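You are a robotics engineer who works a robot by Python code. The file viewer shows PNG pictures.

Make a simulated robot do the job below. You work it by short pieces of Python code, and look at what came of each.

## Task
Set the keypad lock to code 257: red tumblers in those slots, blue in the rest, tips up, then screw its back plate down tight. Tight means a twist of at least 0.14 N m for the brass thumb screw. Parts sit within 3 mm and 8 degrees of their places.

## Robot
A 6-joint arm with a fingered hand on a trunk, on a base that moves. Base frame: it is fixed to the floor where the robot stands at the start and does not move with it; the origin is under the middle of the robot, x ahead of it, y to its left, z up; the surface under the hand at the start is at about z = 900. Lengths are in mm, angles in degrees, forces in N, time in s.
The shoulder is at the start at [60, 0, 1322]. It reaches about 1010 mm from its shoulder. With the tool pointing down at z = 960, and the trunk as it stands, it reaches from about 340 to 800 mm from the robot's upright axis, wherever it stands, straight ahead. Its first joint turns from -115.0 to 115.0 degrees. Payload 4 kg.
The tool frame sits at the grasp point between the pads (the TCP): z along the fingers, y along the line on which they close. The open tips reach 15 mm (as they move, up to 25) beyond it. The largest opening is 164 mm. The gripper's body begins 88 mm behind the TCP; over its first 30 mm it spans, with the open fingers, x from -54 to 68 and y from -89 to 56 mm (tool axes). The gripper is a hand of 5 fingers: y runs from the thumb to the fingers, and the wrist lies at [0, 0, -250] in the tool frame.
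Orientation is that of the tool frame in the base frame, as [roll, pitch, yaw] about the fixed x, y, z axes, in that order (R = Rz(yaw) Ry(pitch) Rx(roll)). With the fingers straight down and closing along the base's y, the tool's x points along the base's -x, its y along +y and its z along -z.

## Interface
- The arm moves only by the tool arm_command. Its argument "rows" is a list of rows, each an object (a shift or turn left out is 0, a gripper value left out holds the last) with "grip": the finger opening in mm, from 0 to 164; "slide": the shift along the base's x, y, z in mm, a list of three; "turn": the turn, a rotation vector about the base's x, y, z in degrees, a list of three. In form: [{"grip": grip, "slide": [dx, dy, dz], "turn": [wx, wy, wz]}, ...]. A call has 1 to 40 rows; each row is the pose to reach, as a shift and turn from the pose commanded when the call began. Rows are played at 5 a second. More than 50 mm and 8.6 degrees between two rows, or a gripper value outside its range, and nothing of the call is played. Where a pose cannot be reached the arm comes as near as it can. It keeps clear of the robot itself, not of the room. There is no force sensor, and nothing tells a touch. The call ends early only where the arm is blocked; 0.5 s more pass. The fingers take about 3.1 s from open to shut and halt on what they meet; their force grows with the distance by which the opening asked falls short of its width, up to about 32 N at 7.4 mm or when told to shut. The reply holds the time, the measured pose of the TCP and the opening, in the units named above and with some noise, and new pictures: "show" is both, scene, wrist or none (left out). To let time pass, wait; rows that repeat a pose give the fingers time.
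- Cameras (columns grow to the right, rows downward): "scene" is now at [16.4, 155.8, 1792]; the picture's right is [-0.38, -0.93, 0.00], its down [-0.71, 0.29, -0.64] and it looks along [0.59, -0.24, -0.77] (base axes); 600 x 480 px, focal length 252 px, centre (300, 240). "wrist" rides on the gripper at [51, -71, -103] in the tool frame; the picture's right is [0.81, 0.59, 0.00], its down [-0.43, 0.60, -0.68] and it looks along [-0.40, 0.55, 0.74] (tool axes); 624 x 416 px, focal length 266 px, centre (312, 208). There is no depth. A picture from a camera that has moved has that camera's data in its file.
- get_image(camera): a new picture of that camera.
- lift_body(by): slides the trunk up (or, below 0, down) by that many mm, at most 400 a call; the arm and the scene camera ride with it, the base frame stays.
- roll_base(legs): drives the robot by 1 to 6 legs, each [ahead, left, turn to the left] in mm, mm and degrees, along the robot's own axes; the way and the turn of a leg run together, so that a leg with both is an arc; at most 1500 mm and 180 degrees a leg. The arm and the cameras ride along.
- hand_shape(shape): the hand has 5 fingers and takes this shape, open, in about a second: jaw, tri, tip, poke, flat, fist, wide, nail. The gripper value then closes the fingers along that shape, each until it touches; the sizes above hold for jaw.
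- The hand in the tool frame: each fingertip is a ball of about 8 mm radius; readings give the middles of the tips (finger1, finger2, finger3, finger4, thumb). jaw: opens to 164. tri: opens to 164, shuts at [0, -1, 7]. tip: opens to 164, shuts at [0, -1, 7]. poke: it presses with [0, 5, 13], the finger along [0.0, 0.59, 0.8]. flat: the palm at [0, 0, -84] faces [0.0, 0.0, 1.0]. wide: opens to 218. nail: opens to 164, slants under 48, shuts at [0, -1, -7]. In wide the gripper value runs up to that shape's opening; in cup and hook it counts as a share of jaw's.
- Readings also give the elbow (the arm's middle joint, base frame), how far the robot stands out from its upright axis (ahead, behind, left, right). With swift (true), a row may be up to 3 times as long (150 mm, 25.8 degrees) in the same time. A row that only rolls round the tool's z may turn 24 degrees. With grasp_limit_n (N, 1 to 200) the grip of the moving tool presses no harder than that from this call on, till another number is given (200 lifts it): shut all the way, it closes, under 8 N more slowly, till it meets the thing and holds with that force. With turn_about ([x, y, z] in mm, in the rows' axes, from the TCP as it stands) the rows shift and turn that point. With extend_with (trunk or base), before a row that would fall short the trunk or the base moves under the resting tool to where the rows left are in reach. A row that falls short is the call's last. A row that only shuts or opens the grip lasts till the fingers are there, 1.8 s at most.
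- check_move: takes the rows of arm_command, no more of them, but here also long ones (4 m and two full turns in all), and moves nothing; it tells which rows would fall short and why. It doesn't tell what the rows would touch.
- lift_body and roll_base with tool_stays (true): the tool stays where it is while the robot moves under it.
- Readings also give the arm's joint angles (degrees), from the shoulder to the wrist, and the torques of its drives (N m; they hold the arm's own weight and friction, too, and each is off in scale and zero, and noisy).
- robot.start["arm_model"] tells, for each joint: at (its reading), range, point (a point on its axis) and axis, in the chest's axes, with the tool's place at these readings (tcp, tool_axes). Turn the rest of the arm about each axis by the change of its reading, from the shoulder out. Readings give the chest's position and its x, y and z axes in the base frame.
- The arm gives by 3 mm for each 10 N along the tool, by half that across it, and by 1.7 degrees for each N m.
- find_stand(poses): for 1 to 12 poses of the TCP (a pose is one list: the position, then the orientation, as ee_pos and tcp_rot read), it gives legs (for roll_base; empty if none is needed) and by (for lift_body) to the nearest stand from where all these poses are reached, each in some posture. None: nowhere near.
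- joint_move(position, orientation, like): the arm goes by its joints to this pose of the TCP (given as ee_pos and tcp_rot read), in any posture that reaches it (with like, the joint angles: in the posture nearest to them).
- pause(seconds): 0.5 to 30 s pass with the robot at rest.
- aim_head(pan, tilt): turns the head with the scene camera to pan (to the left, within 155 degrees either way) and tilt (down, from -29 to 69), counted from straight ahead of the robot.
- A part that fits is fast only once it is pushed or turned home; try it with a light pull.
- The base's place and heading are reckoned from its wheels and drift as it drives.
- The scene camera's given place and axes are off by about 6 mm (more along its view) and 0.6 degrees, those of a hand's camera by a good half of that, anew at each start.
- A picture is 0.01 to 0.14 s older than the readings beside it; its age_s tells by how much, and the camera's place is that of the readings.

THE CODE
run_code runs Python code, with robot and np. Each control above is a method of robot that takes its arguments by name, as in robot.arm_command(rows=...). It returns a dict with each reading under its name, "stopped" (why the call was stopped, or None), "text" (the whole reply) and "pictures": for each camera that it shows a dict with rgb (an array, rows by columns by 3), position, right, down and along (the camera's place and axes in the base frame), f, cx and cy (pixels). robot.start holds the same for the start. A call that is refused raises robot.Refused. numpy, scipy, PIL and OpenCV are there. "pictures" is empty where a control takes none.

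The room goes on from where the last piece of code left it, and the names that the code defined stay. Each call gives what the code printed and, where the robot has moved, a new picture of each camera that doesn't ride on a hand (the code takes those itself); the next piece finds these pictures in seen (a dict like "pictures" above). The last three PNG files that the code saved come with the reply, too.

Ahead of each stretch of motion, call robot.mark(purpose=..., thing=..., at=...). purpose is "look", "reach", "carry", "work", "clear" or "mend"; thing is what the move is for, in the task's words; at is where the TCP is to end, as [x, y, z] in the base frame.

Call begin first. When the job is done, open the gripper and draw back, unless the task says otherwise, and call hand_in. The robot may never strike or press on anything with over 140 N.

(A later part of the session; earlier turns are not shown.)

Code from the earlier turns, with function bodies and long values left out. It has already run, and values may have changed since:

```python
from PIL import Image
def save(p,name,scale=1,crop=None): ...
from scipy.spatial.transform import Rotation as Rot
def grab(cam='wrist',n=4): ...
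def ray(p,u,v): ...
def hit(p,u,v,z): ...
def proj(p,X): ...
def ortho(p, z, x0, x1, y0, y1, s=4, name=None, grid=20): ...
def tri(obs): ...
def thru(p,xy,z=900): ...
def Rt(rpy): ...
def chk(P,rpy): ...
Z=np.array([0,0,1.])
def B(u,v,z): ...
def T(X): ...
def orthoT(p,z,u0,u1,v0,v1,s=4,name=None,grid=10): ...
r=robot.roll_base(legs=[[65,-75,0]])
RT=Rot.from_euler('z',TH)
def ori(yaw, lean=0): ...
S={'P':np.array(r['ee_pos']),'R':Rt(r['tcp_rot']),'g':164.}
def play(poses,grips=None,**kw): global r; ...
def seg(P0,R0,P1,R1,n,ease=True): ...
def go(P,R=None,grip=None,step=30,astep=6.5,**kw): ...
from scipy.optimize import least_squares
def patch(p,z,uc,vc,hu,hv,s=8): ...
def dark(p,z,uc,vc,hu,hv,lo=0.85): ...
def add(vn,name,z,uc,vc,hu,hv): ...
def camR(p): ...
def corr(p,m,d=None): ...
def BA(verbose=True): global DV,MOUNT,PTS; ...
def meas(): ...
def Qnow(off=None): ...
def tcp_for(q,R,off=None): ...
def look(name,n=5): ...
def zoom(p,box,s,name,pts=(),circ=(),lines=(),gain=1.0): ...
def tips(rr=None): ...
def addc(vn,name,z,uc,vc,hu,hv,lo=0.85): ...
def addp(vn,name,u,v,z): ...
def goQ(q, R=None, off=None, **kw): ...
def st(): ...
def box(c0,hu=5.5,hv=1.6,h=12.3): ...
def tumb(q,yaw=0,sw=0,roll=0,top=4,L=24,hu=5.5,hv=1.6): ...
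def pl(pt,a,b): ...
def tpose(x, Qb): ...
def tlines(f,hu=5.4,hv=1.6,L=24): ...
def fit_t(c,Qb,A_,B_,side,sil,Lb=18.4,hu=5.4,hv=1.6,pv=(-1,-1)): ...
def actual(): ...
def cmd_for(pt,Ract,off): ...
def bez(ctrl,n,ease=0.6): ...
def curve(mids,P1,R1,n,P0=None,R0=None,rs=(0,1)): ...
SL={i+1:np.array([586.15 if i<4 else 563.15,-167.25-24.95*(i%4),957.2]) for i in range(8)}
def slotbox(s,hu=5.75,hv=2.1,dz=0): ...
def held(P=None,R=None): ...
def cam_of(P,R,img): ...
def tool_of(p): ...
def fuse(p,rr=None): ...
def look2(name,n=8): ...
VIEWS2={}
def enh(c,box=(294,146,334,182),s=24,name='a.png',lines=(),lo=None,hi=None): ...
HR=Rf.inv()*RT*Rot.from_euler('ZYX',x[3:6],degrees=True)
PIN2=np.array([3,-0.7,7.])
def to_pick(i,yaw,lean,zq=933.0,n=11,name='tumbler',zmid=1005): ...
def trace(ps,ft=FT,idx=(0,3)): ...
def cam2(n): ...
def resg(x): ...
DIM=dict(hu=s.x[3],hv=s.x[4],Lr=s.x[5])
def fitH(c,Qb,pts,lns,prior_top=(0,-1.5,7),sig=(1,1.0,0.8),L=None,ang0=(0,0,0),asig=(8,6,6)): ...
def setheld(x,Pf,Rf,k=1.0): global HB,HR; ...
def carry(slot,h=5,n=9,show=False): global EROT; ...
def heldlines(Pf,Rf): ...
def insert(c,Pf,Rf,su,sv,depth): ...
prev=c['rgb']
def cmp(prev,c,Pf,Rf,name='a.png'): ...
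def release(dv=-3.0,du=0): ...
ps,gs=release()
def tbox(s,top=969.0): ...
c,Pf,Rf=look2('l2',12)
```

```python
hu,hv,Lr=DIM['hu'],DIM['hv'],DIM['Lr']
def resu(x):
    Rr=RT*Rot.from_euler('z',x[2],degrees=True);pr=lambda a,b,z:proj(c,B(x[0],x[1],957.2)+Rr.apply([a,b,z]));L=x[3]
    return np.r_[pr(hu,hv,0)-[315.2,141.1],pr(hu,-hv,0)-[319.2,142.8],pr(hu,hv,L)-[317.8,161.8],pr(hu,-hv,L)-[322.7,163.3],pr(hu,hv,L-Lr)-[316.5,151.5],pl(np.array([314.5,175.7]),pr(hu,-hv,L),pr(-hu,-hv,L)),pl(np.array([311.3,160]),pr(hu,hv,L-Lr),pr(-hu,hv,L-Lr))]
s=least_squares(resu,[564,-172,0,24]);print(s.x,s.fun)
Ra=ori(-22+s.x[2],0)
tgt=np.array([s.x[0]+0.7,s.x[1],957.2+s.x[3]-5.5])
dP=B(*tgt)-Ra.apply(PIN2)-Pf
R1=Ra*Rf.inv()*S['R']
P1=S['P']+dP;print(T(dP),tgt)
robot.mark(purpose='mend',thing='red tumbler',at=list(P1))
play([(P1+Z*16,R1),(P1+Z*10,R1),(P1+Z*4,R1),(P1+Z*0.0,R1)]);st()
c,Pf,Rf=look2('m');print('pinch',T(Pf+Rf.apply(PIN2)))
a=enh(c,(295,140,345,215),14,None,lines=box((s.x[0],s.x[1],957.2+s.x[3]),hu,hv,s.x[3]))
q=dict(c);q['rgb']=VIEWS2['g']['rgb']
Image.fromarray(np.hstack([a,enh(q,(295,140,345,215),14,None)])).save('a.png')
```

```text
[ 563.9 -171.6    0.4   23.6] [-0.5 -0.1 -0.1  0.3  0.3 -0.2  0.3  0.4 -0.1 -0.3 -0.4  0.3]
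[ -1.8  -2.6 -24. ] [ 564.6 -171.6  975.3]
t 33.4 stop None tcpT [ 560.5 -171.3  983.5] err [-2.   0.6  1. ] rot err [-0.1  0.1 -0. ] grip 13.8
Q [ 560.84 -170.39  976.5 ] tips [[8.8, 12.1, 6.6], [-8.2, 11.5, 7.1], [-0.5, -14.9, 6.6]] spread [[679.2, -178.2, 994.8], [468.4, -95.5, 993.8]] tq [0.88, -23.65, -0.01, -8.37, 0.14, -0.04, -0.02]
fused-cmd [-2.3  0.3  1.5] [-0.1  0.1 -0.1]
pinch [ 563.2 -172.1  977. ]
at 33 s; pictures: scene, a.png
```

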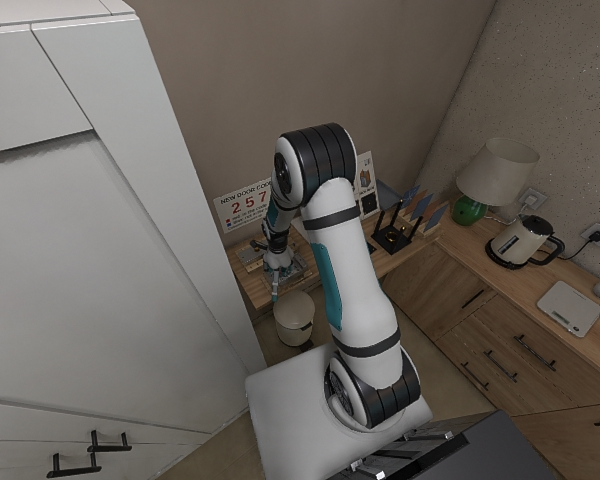

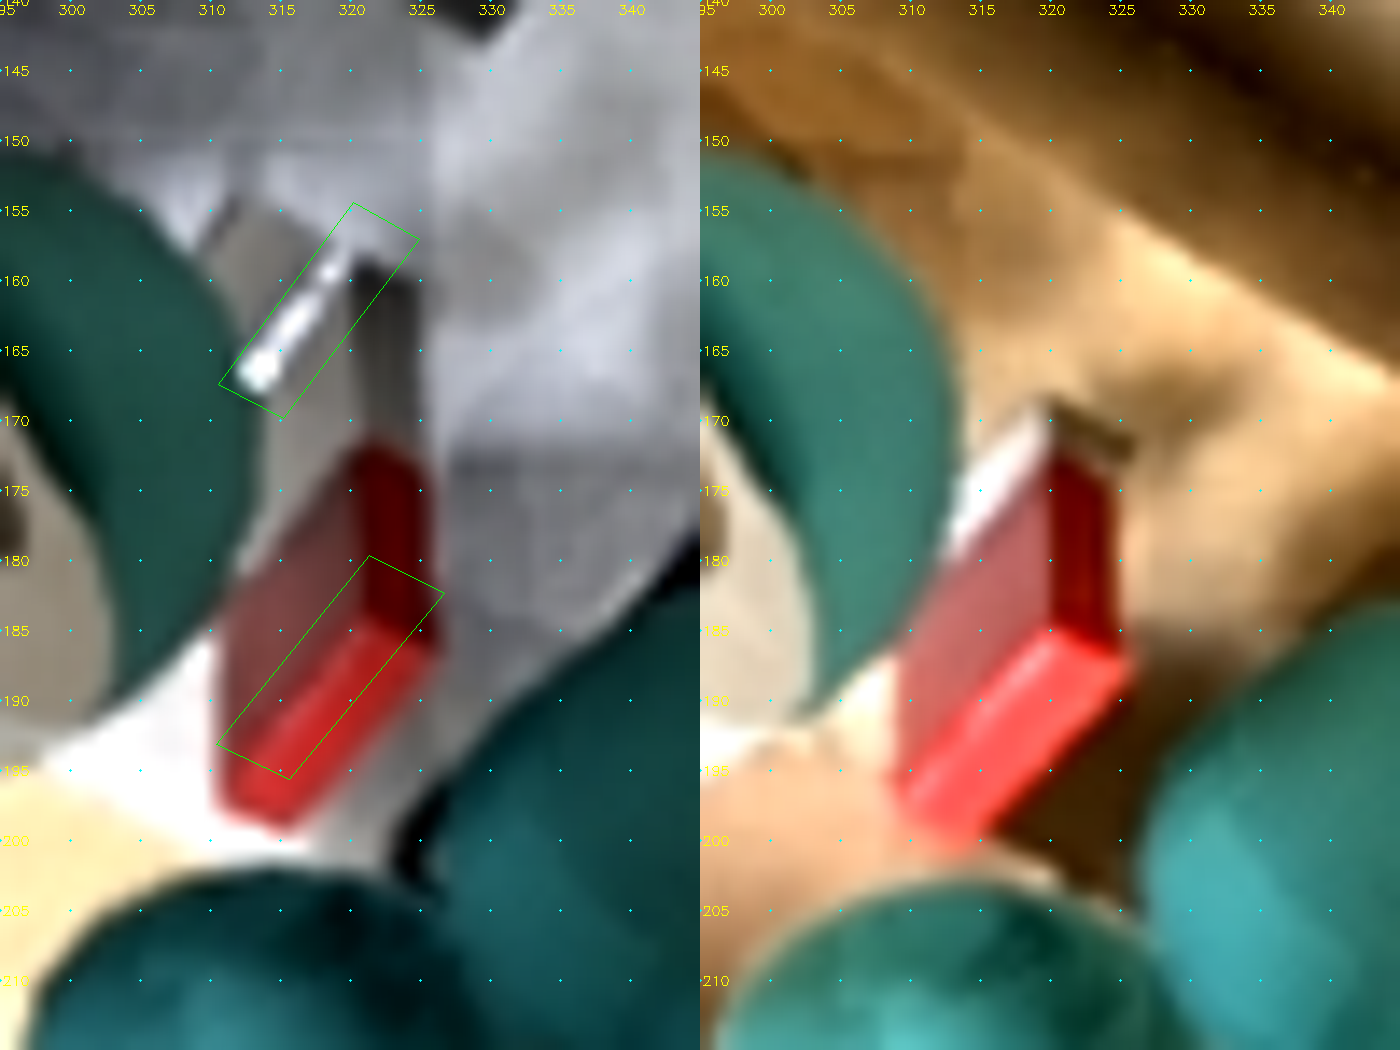

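```python
play([(S['P'],S['R'])],[1],grasp_limit_n=10);st()
P=S['P'].copy()
play([(P+B(0,0.5,3),S['R']),(P+B(-0.5,3.5,5),S['R']),(P+B(-0.8,5.5,5),S['R'])]);st();print(r['fingertips'])
c,Pf,Rf=look2('n',10);Qb=Pf+Rf.apply(PIN2);print('pinch',T(Qb))
enh(c,(300,145,340,210),18,'a.png',lo=5,hi=100)
orthoT(c,957.2,540,605,-225,-145,12,'b.png',5);
```

```text
t 34.5 stop None tcpT [ 560.6 -171.5  983.4] err [-1.9  0.4  0.9] rot err [-0.1  0.1 -0. ] grip 0.0
Q [ 561.01 -170.53  976.4 ] tips [[6.0, 7.0, 8.8], [-4.9, 5.3, 6.6], [0.1, -6.1, 4.2]] spread [[675.2, -179.2, 990.1], [471.9, -98.7, 990.2]] tq [0.52, -23.69, -0.03, -8.76, 0.1, 0.02, -0.01]
t 35.6 stop None tcpT [ 559.8 -165.8  987.6] err [-1.9  0.6  0.1] rot err [-0.1  0.1 -0. ] grip 0.5
Q [ 560.21 -164.83  980.6 ] tips [[6.4, 8.0, 7.5], [-5.1, 5.5, 5.8], [0.4, -4.7, 4.9]] spread [[658.2, -172.1, 982.9], [483.8, -102.1, 984.2]] tq [0.76, -24.72, 0.19, -8.22, 0.11, 0.06, 0.02]
[[93.8, -30.3, 4.8], [6.4, 8.0, 7.5], [-5.1, 5.5, 5.8], [-94.1, -31.2, 3.5], [0.4, -4.7, 4.9]]
fused-cmd [-1.4  0.9  0. ] [-0.2  0.1 -0.1]
pinch [ 563.4 -166.   980.5]
at 36 s; pictures: scene, a.png, b.png
```

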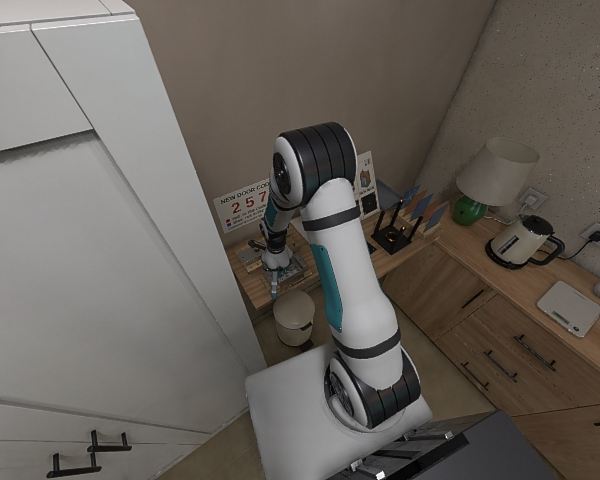

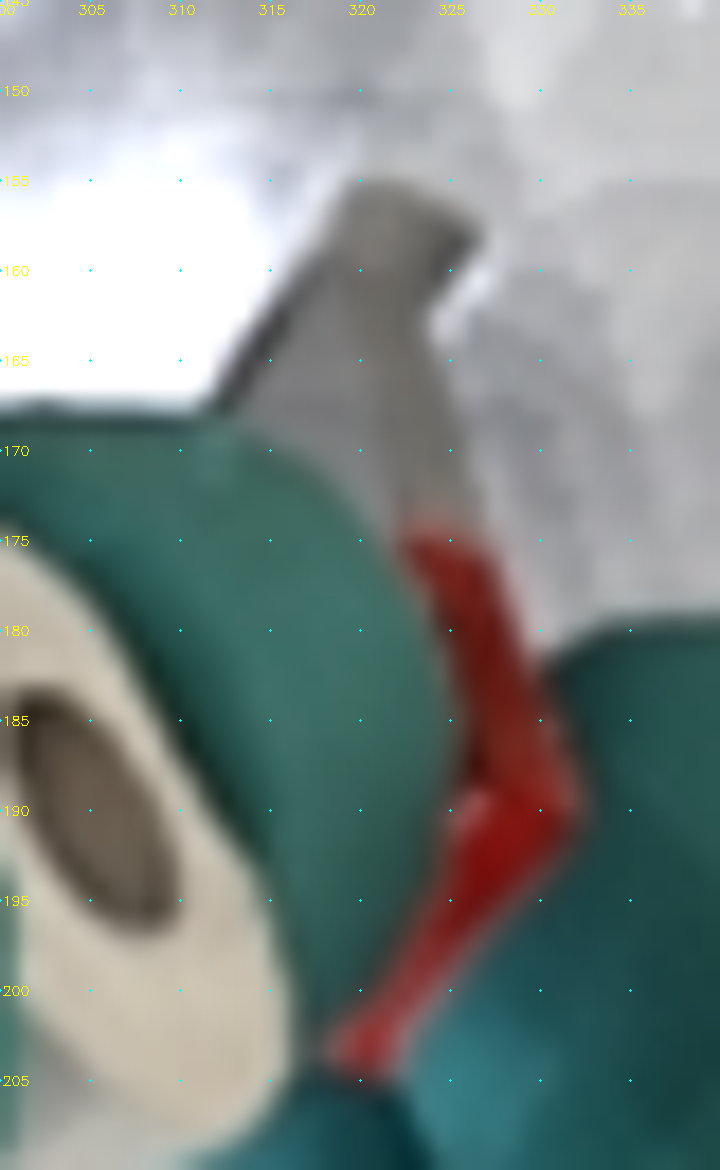

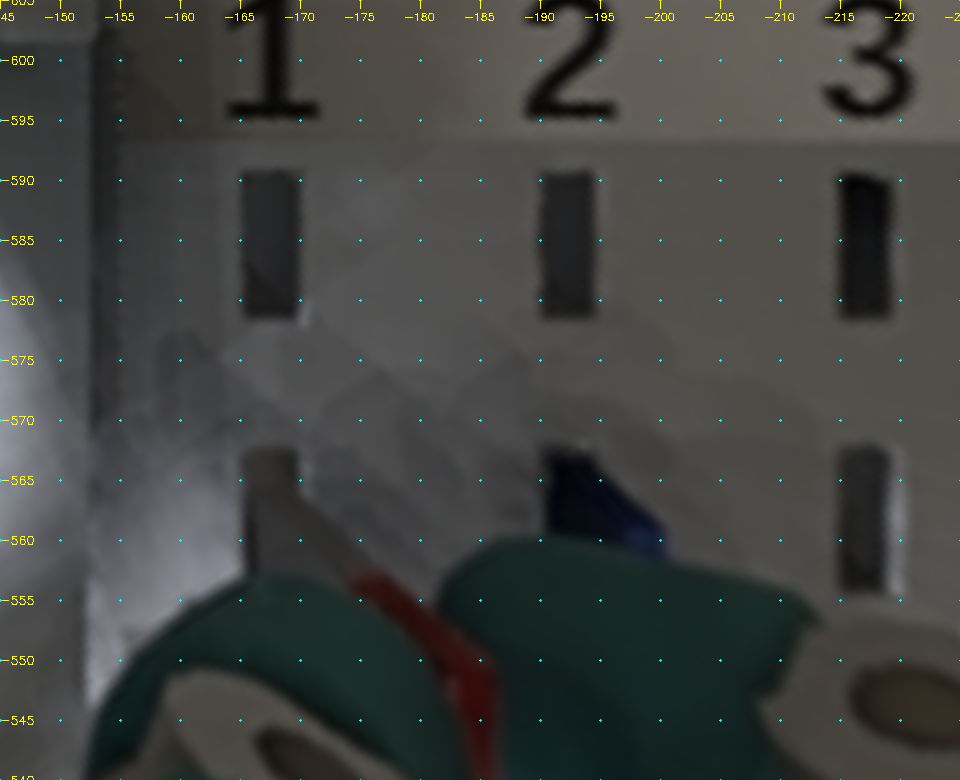

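```python
x=fitH(c,Qb,[((1,-1,'m'),(327.1,175.4),.4),((1,-1,'t'),(332.4,189.6),.5),((1,1,'t'),(326.7,188.0),.6),((-1,-1,'t'),(322,205.3),1.),((1,1,'m'),(322,173.8),.7)],
   [((1,1,'b'),(-1,1,'b'),(313.4,167.5),.5),((1,1,'b'),(-1,1,'b'),(317,161.8),.5),((1,-1,'b'),(1,-1,'t'),(324.0,164.5),.4)],prior_top=(-0.3,-1.9,5.2),L=23.8,asig=(8,6,12))
enh(c,(300,145,340,210),18,'a.png',lo=5,hi=100,lines=tlines(tpose(x,Qb),DIM['hu'],DIM['hv'],x[6]));
```

```text
fit [ -1.5   0.1 -17.5   4.5   1.2  10.   23.8] sd [0.5 0.3 0.7 2.3 1.2 0.8 0.2] res [ 0.8  0.3 -0.7  0.1 -0.1  0.   0.2 -1.9  0.4  0.1  0.1  0.2  0.4 -0.6
 -1.1  1.   0.6  0.2  0.8 -0.1]
at 36 s; pictures: a.png
```

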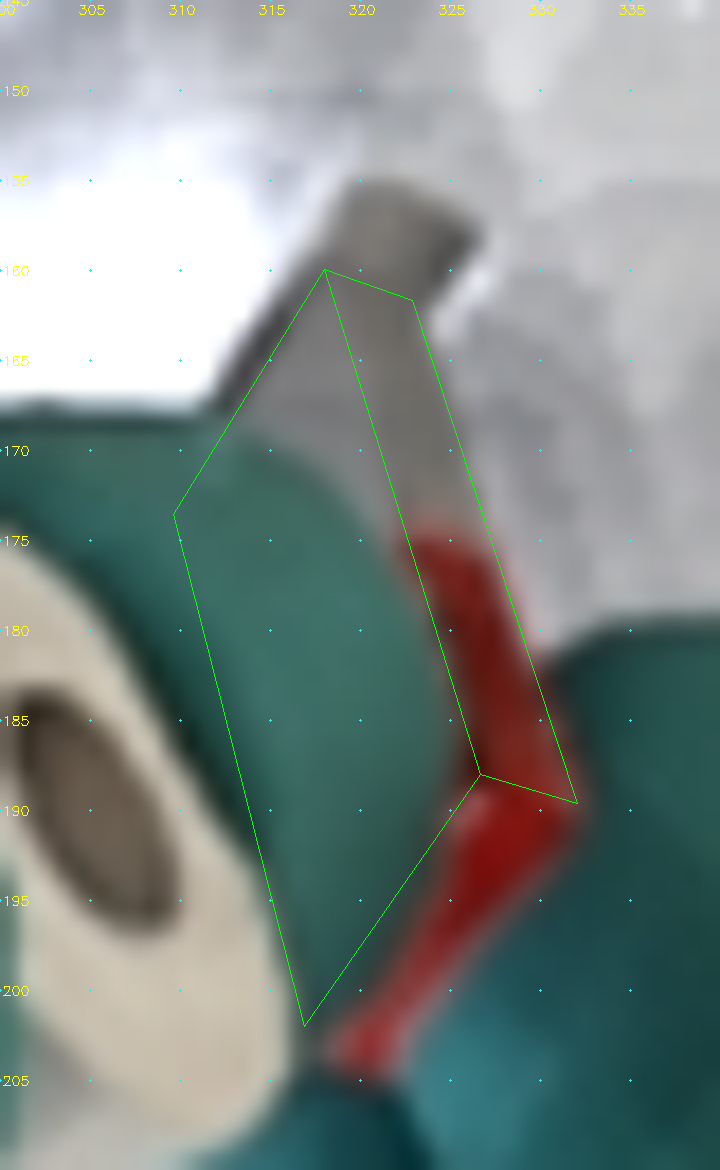

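```python
setheld(x,Pf,Rf)
b=held(Pf,Rf)(0,0,0);print(T(b))
Rdes=RT*Rot.from_euler('x',3,degrees=True)*HR.inv()
dR=Rdes*Rf.inv()
def about(b,Pf,dR,tgt,a=1.0):
    d=Rot.from_rotvec(dR.as_rotvec()*a)
    return S['P']+(tgt+d.apply(Pf-b)-Pf), d*S['R']
tgt=B(561.8,-167.6,957.2)
ps=[about(b,Pf,dR,(b+tgt)/2+Z*2,0.55),about(b,Pf,dR,tgt+B(0.2,0.2,3.2),1)]
play(ps);st();print(r['fingertips'])
c,Pf,Rf=look2('o',10);print('bottom',T(held(Pf,Rf)(0,0,0)))
a=enh(c,(295,140,345,210),14,None);b_=enh(c,(295,140,345,210),14,None,lines=heldlines(Pf,Rf))
Image.fromarray(np.hstack([a,b_])).save('a.png')
orthoT(c,957.2,545,605,-225,-145,12,'b.png',5);
```

```text
[ 561.9 -165.9  963.1]
t 36.4 stop None tcpT [ 559.3 -165.7  984.8] err [-2.  -0.8  0.3] rot err [-0.1  0.3 -0.2] grip 0.6
Q [ 559.91 -165.6   977.75] tips [[7.5, 7.8, 7.8], [-5.1, 5.7, 6.6], [-0.1, -5.1, 4.0]] spread [[657.0, -180.1, 983.4], [489.7, -98.0, 971.7]] tq [0.79, -23.25, 0.08, -8.14, -0.18, 0.04, 0.09]
[[93.8, -30.3, 4.8], [7.5, 7.8, 7.8], [-5.1, 5.7, 6.6], [-92.9, -31.0, 3.7], [-0.1, -5.1, 4.0]]
fused-cmd [-2.   0.2  0.6] [-0.1  0.3 -0.1]
bottom [ 561.2 -168.   960.9]
at 36 s; pictures: scene, a.png, b.png
```

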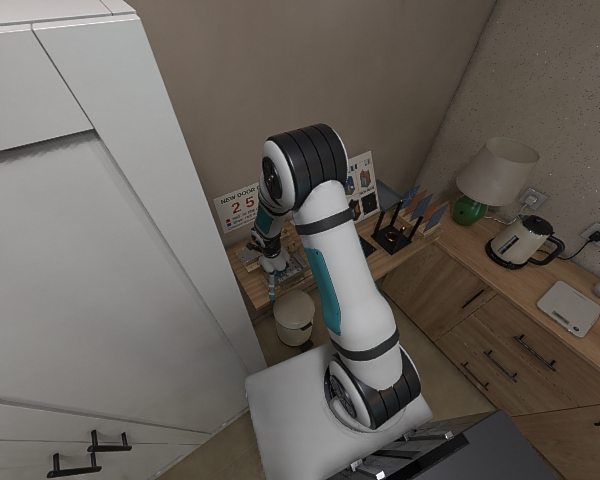

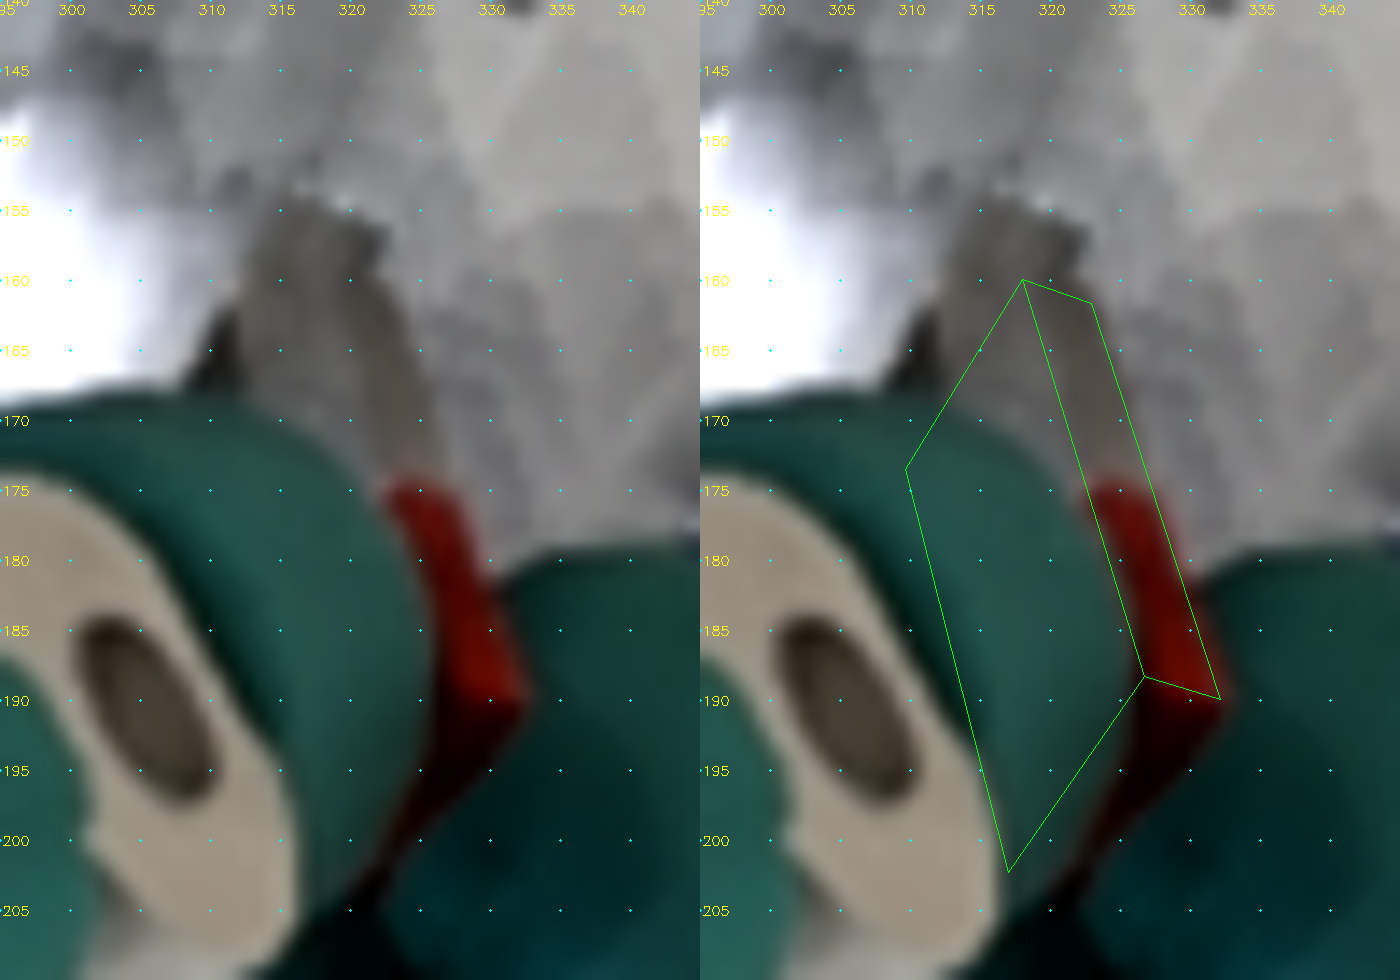

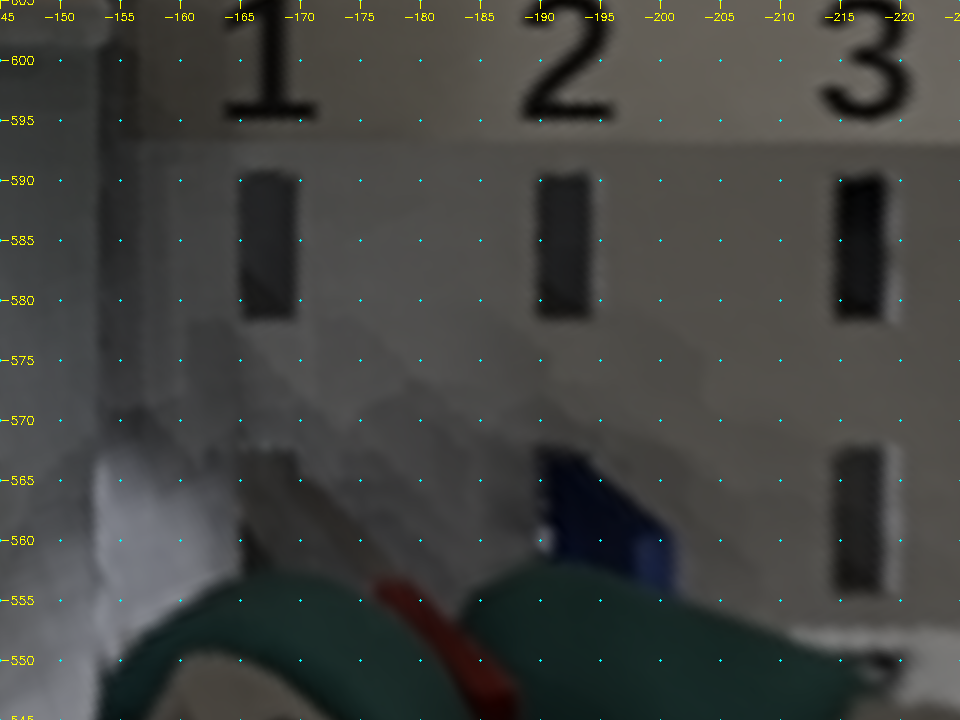

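```python
prev=c['rgb']
insert(c,Pf,Rf,561.6,-167.4,6.2)
c,Pf,Rf=look2('p');cmp(prev,c,Pf,Rf)
```

```text
bottom [ 561.2 -168.   960.9] ray [-0.5 -0.4 -0.8]
t 37.5 stop None tcpT [ 560.1 -163.4  977.3] err [-1.7  0.9  2.7] rot err [-0.1  0.3 -0.1] grip 1.0
Q [ 560.62 -163.3   970.25] tips [[7.8, 8.4, 8.1], [-5.1, 5.7, 6.6], [0.6, -3.4, 3.8]] spread [[657.7, -177.6, 975.9], [490.3, -95.8, 964.2]] tq [0.22, -21.12, 0.16, -7.91, -0.03, -0.25, 0.09]
fused-cmd [-1.4  1.4  3. ] [-0.1  0.4 -0. ]
at 37 s; pictures: scene, a.png
```

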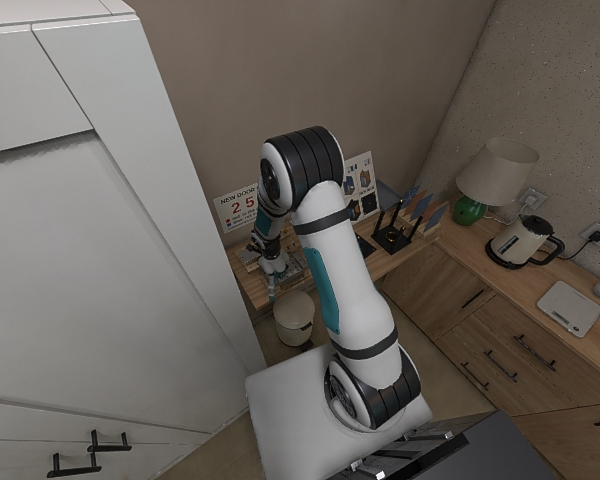

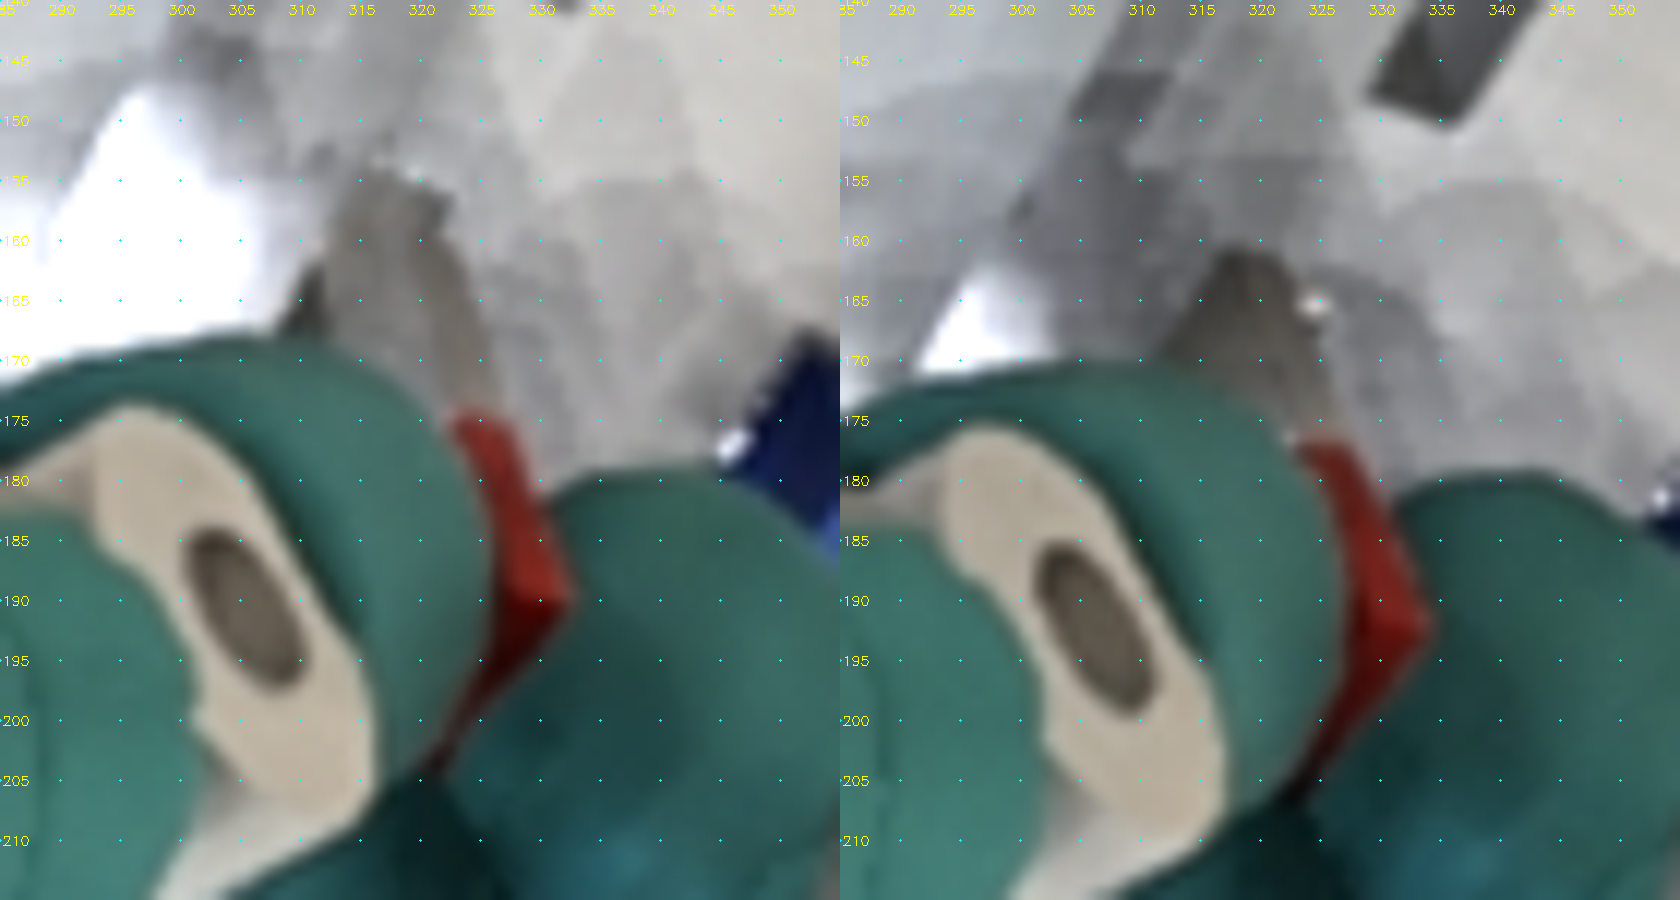

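```python
c,Pf,Rf=look2('p2',14);print('bottom',T(held(Pf,Rf)(0,0,0)),r['fingertips'],r['joint torques'])
enh(c,(305,145,345,185),24,'a.png',lo=15,hi=75)
orthoT(c,957.2,550,600,-200,-145,18,'b.png',5);save(c,'c.png',2)
```

```text
fused-cmd [-1.4  1.4  3. ] [-0.1  0.4 -0. ]
bottom [ 562.2 -166.2  953.4] [[93.8, -30.3, 4.8], [7.8, 8.4, 8.1], [-5.1, 5.7, 6.6], [-92.9, -31.0, 3.7], [0.6, -3.4, 3.8]] [0.22, -21.12, 0.16, -7.91, -0.03, -0.25, 0.09]
at 37 s; pictures: a.png, b.png, c.png
```

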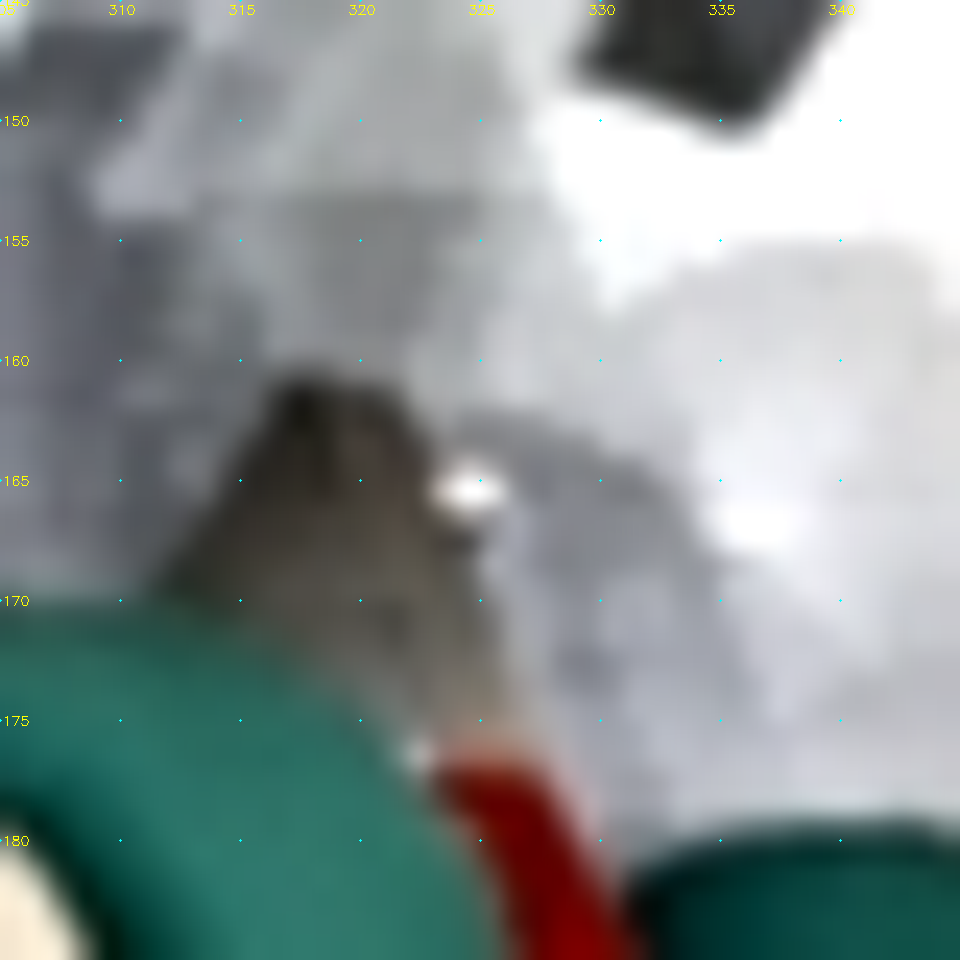

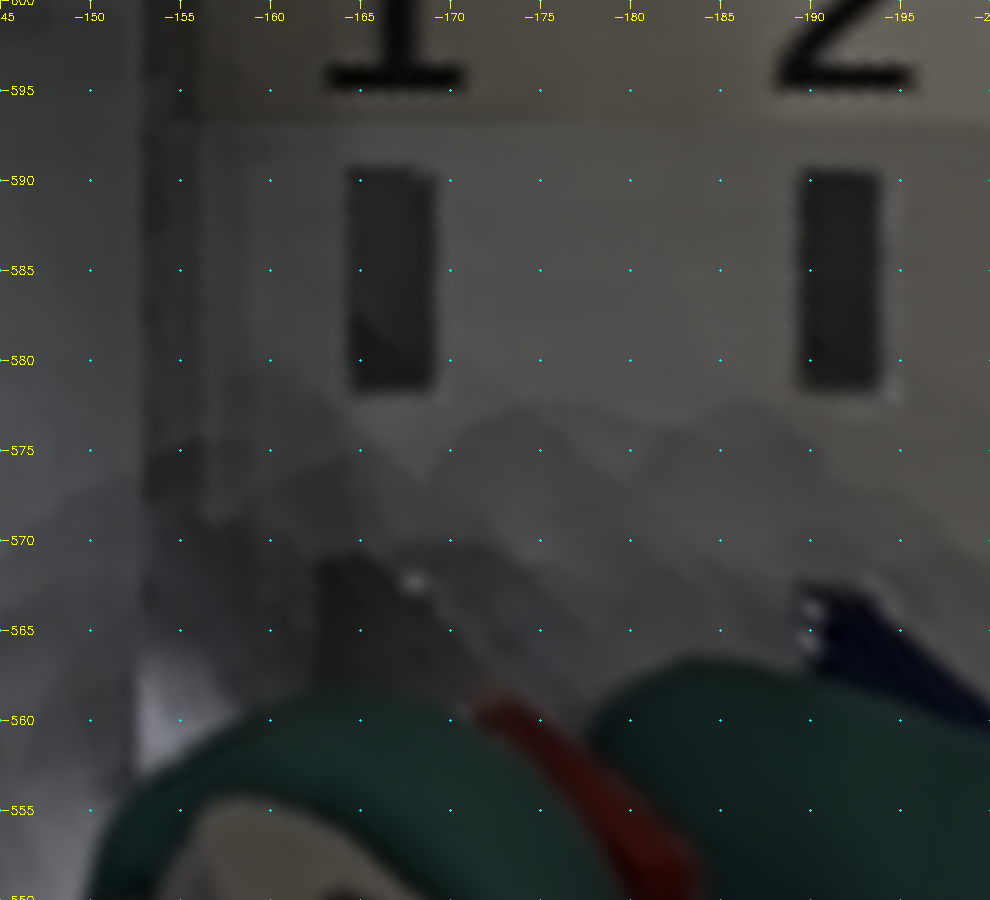

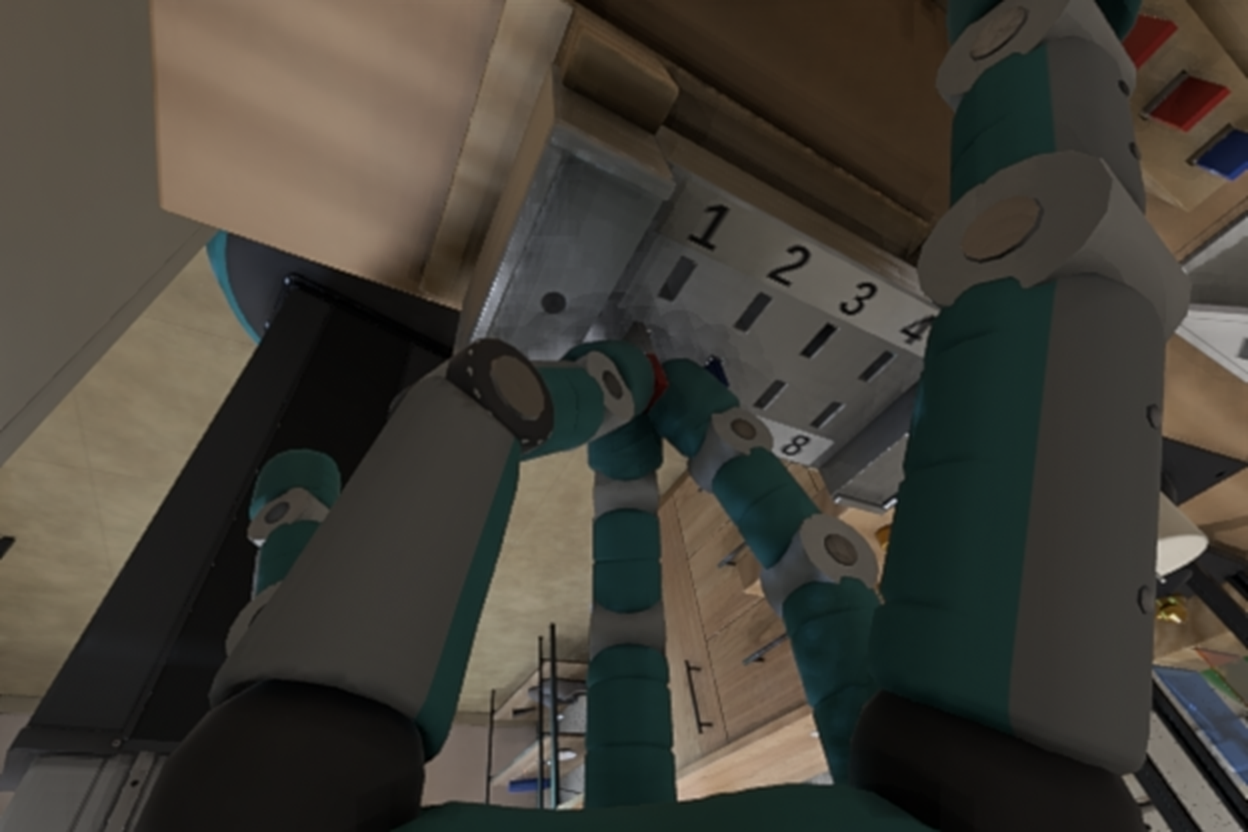

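```python
P=S['P'].copy()
play([(P+B(0,0,4.3),S['R']),(P+B(-2.2,-1.9,4.3),S['R'])]);st();print(r['fingertips'])
c,Pf,Rf=look2('q',10);print('bottom',T(held(Pf,Rf)(0,0,0)))
enh(c,(305,145,345,195),20,'a.png',lo=15,hi=85)
orthoT(c,957.2,550,600,-200,-145,18,'b.png',5);
```

```text
t 38.3 stop None tcpT [ 558.1 -166.5  980.2] err [-1.4 -0.4  1.3] rot err [ 0.1  0.4 -0.1] grip 1.0
Q [ 558.69 -166.45  973.15] tips [[7.8, 8.4, 8.1], [-5.1, 5.7, 6.6], [0.6, -3.4, 3.8]] spread [[655.8, -180.9, 978.7], [488.5, -98.8, 967.4]] tq [0.53, -23.07, 0.01, -8.01, -0.16, -0.02, 0.11]
[[93.8, -30.3, 4.8], [7.8, 8.4, 8.1], [-5.1, 5.7, 6.6], [-92.9, -31.0, 3.7], [0.6, -3.4, 3.8]]
fused-cmd [-1.1  0.1  1.8] [ 0.   0.3 -0.1]
bottom [ 560.3 -169.4  956.5]
at 38 s; pictures: scene, a.png, b.png
```

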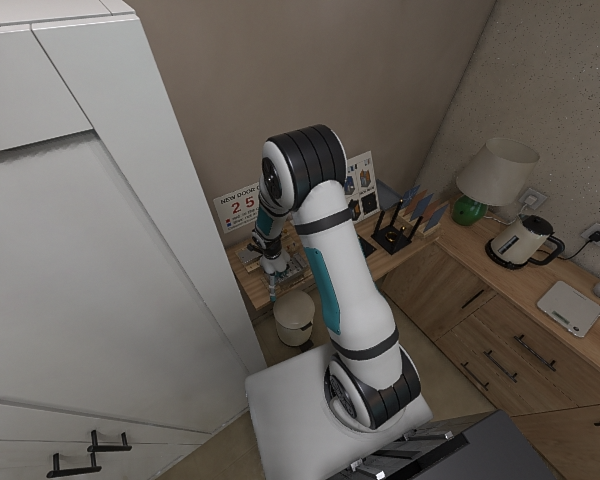

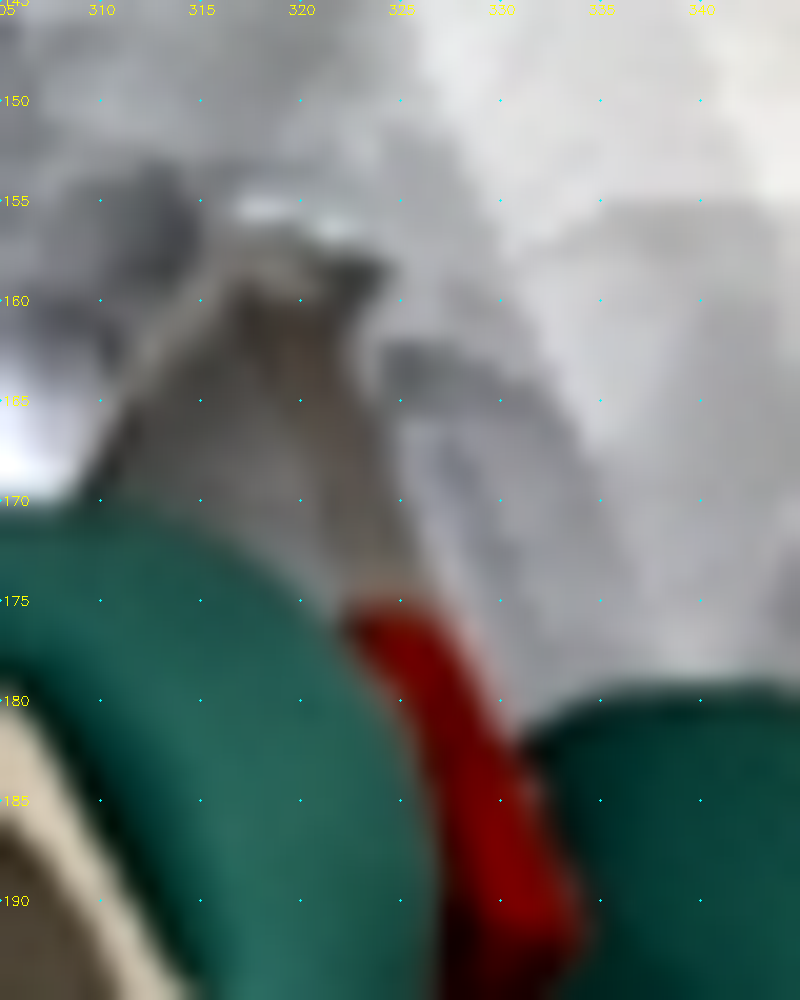

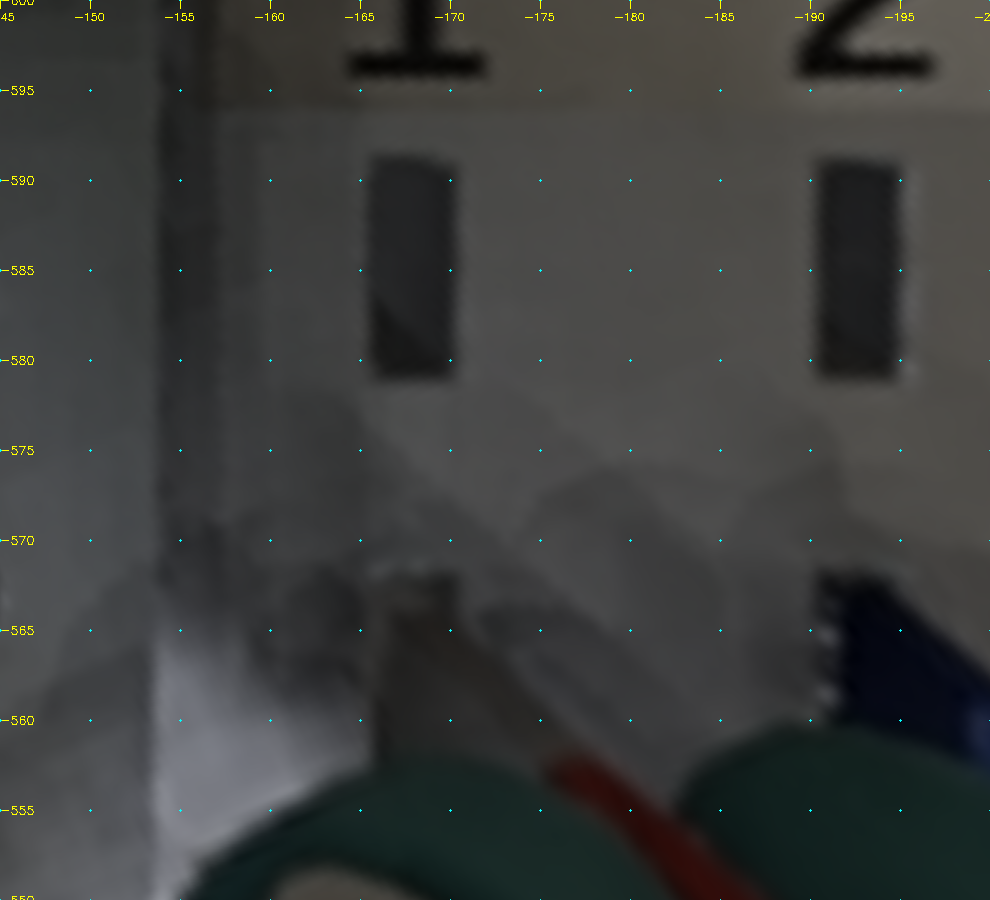

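```python
ct=cam_of(np.zeros(3),Rot.identity(),c['rgb'])
for nm,px in [('DIP',(306.5,192)),('PIP',(259,196))]:
    d=ray(ct,*px)
    for xx in (8,10,12): print(nm,xx,ct['position']+d*(xx-ct['position'][0])/d[0])
for nm,px in [('DIP open',(291,173)),('PIP open',(239.5,175))]:
    d=ray(ct,*px);print(nm,ct['position']+d*(10-ct['position'][0])/d[0])
print('thumb',T(Pf+Rf.apply([0.6,-3.4,3.8])),T(Pf+Rf.apply([7.8,8.4,8.1])),T(Pf+Rf.apply([-5.1,5.7,6.6])))
orthoT(c,969.9,545,620,-175,-120,12,'b.png',5)
orthoT(cam2('f')[0],969.9,530,620,-175,-115,10,'a.png',5);
```

```text
DIP 8 [  8.  -17.1 -18.9]
DIP 10 [ 10.  -19.6 -22.9]
DIP 12 [ 12.  -22.2 -26.9]
PIP 8 [  8.  -39.7 -43.1]
PIP 10 [ 10.  -41.2 -46. ]
PIP 12 [ 12.  -42.7 -48.8]
DIP open [ 10.  -29.3 -21.2]
PIP open [ 10.  -48.9 -44.7]
thumb [ 560.5 -163.8  976.6] [ 561.8 -177.9  974. ] [ 551.4 -169.7  974.3]
at 38 s; pictures: b.png, a.png
```

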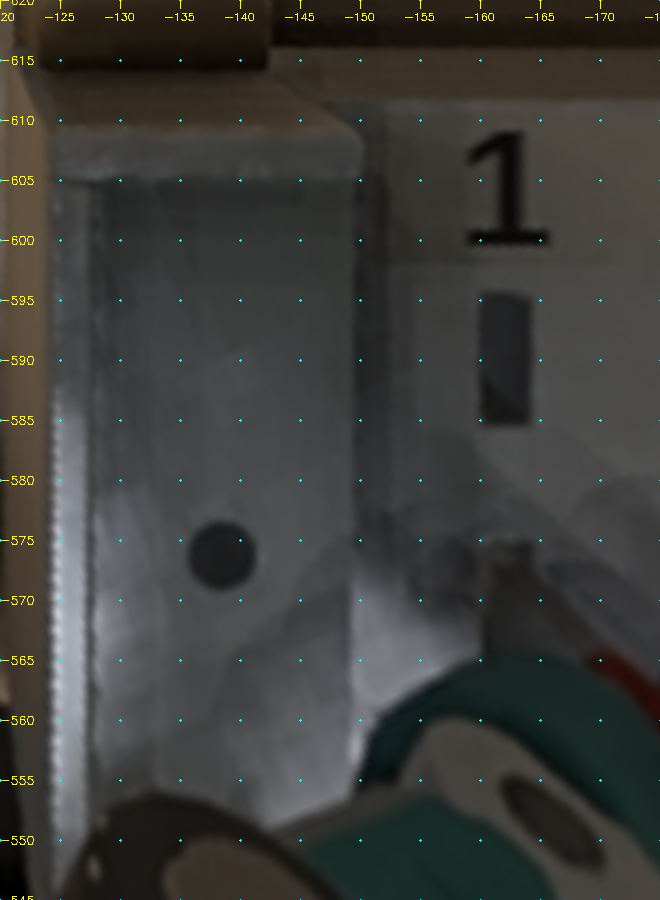

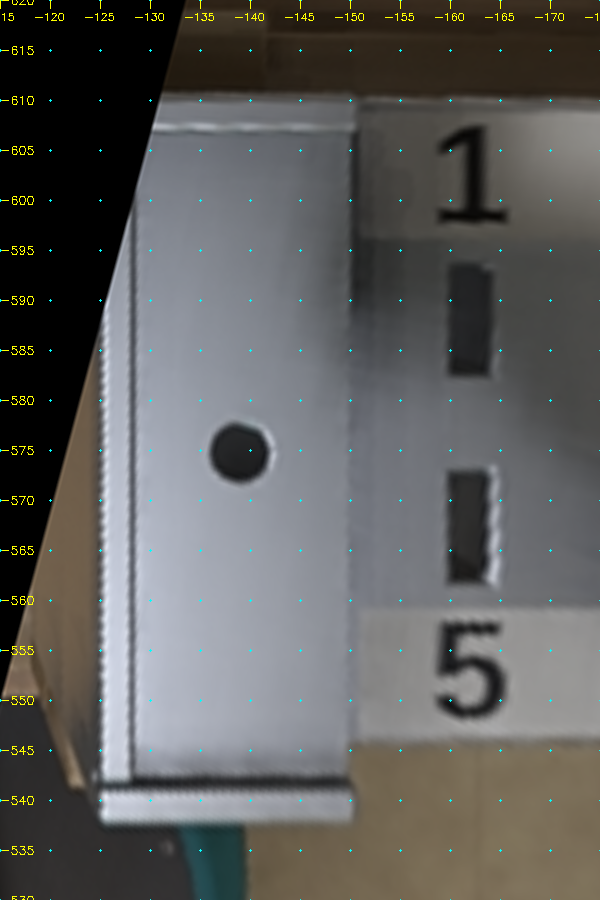

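```python
prev=c['rgb'];P=S['P'].copy()
play([(P+B(-0.2,-0.5,-2.5),S['R']),(P+B(-0.2,-0.4,-5.5),S['R']),(P+B(-0.2,-0.2,-8.5),S['R'])]);st();print(r['fingertips'])
c,Pf,Rf=look2('r');cmp(prev,c,Pf,Rf)
orthoT(c,957.2,550,600,-200,-145,18,'b.png',5);
```

```text
t 39.3 stop None tcpT [ 556.8 -166.4  970.3] err [-2.5 -0.1 -0.1] rot err [-0.1  0.3  0. ] grip 0.9
Q [ 557.39 -166.38  963.25] tips [[7.8, 8.4, 8.1], [-5.1, 5.7, 6.6], [0.6, -3.4, 3.8]] spread [[654.5, -180.5, 968.9], [486.9, -99.0, 957.2]] tq [0.43, -23.86, 0.12, -8.41, 0.04, 0.0, 0.0]
[[93.8, -30.3, 4.8], [7.8, 8.4, 8.1], [-5.1, 5.7, 6.6], [-92.9, -31.0, 3.7], [0.6, -3.4, 3.8]]
fused-cmd [-1.3  0.5  0.7] [-0.1  0.4 -0. ]
at 39 s; pictures: scene, a.png, b.png
```

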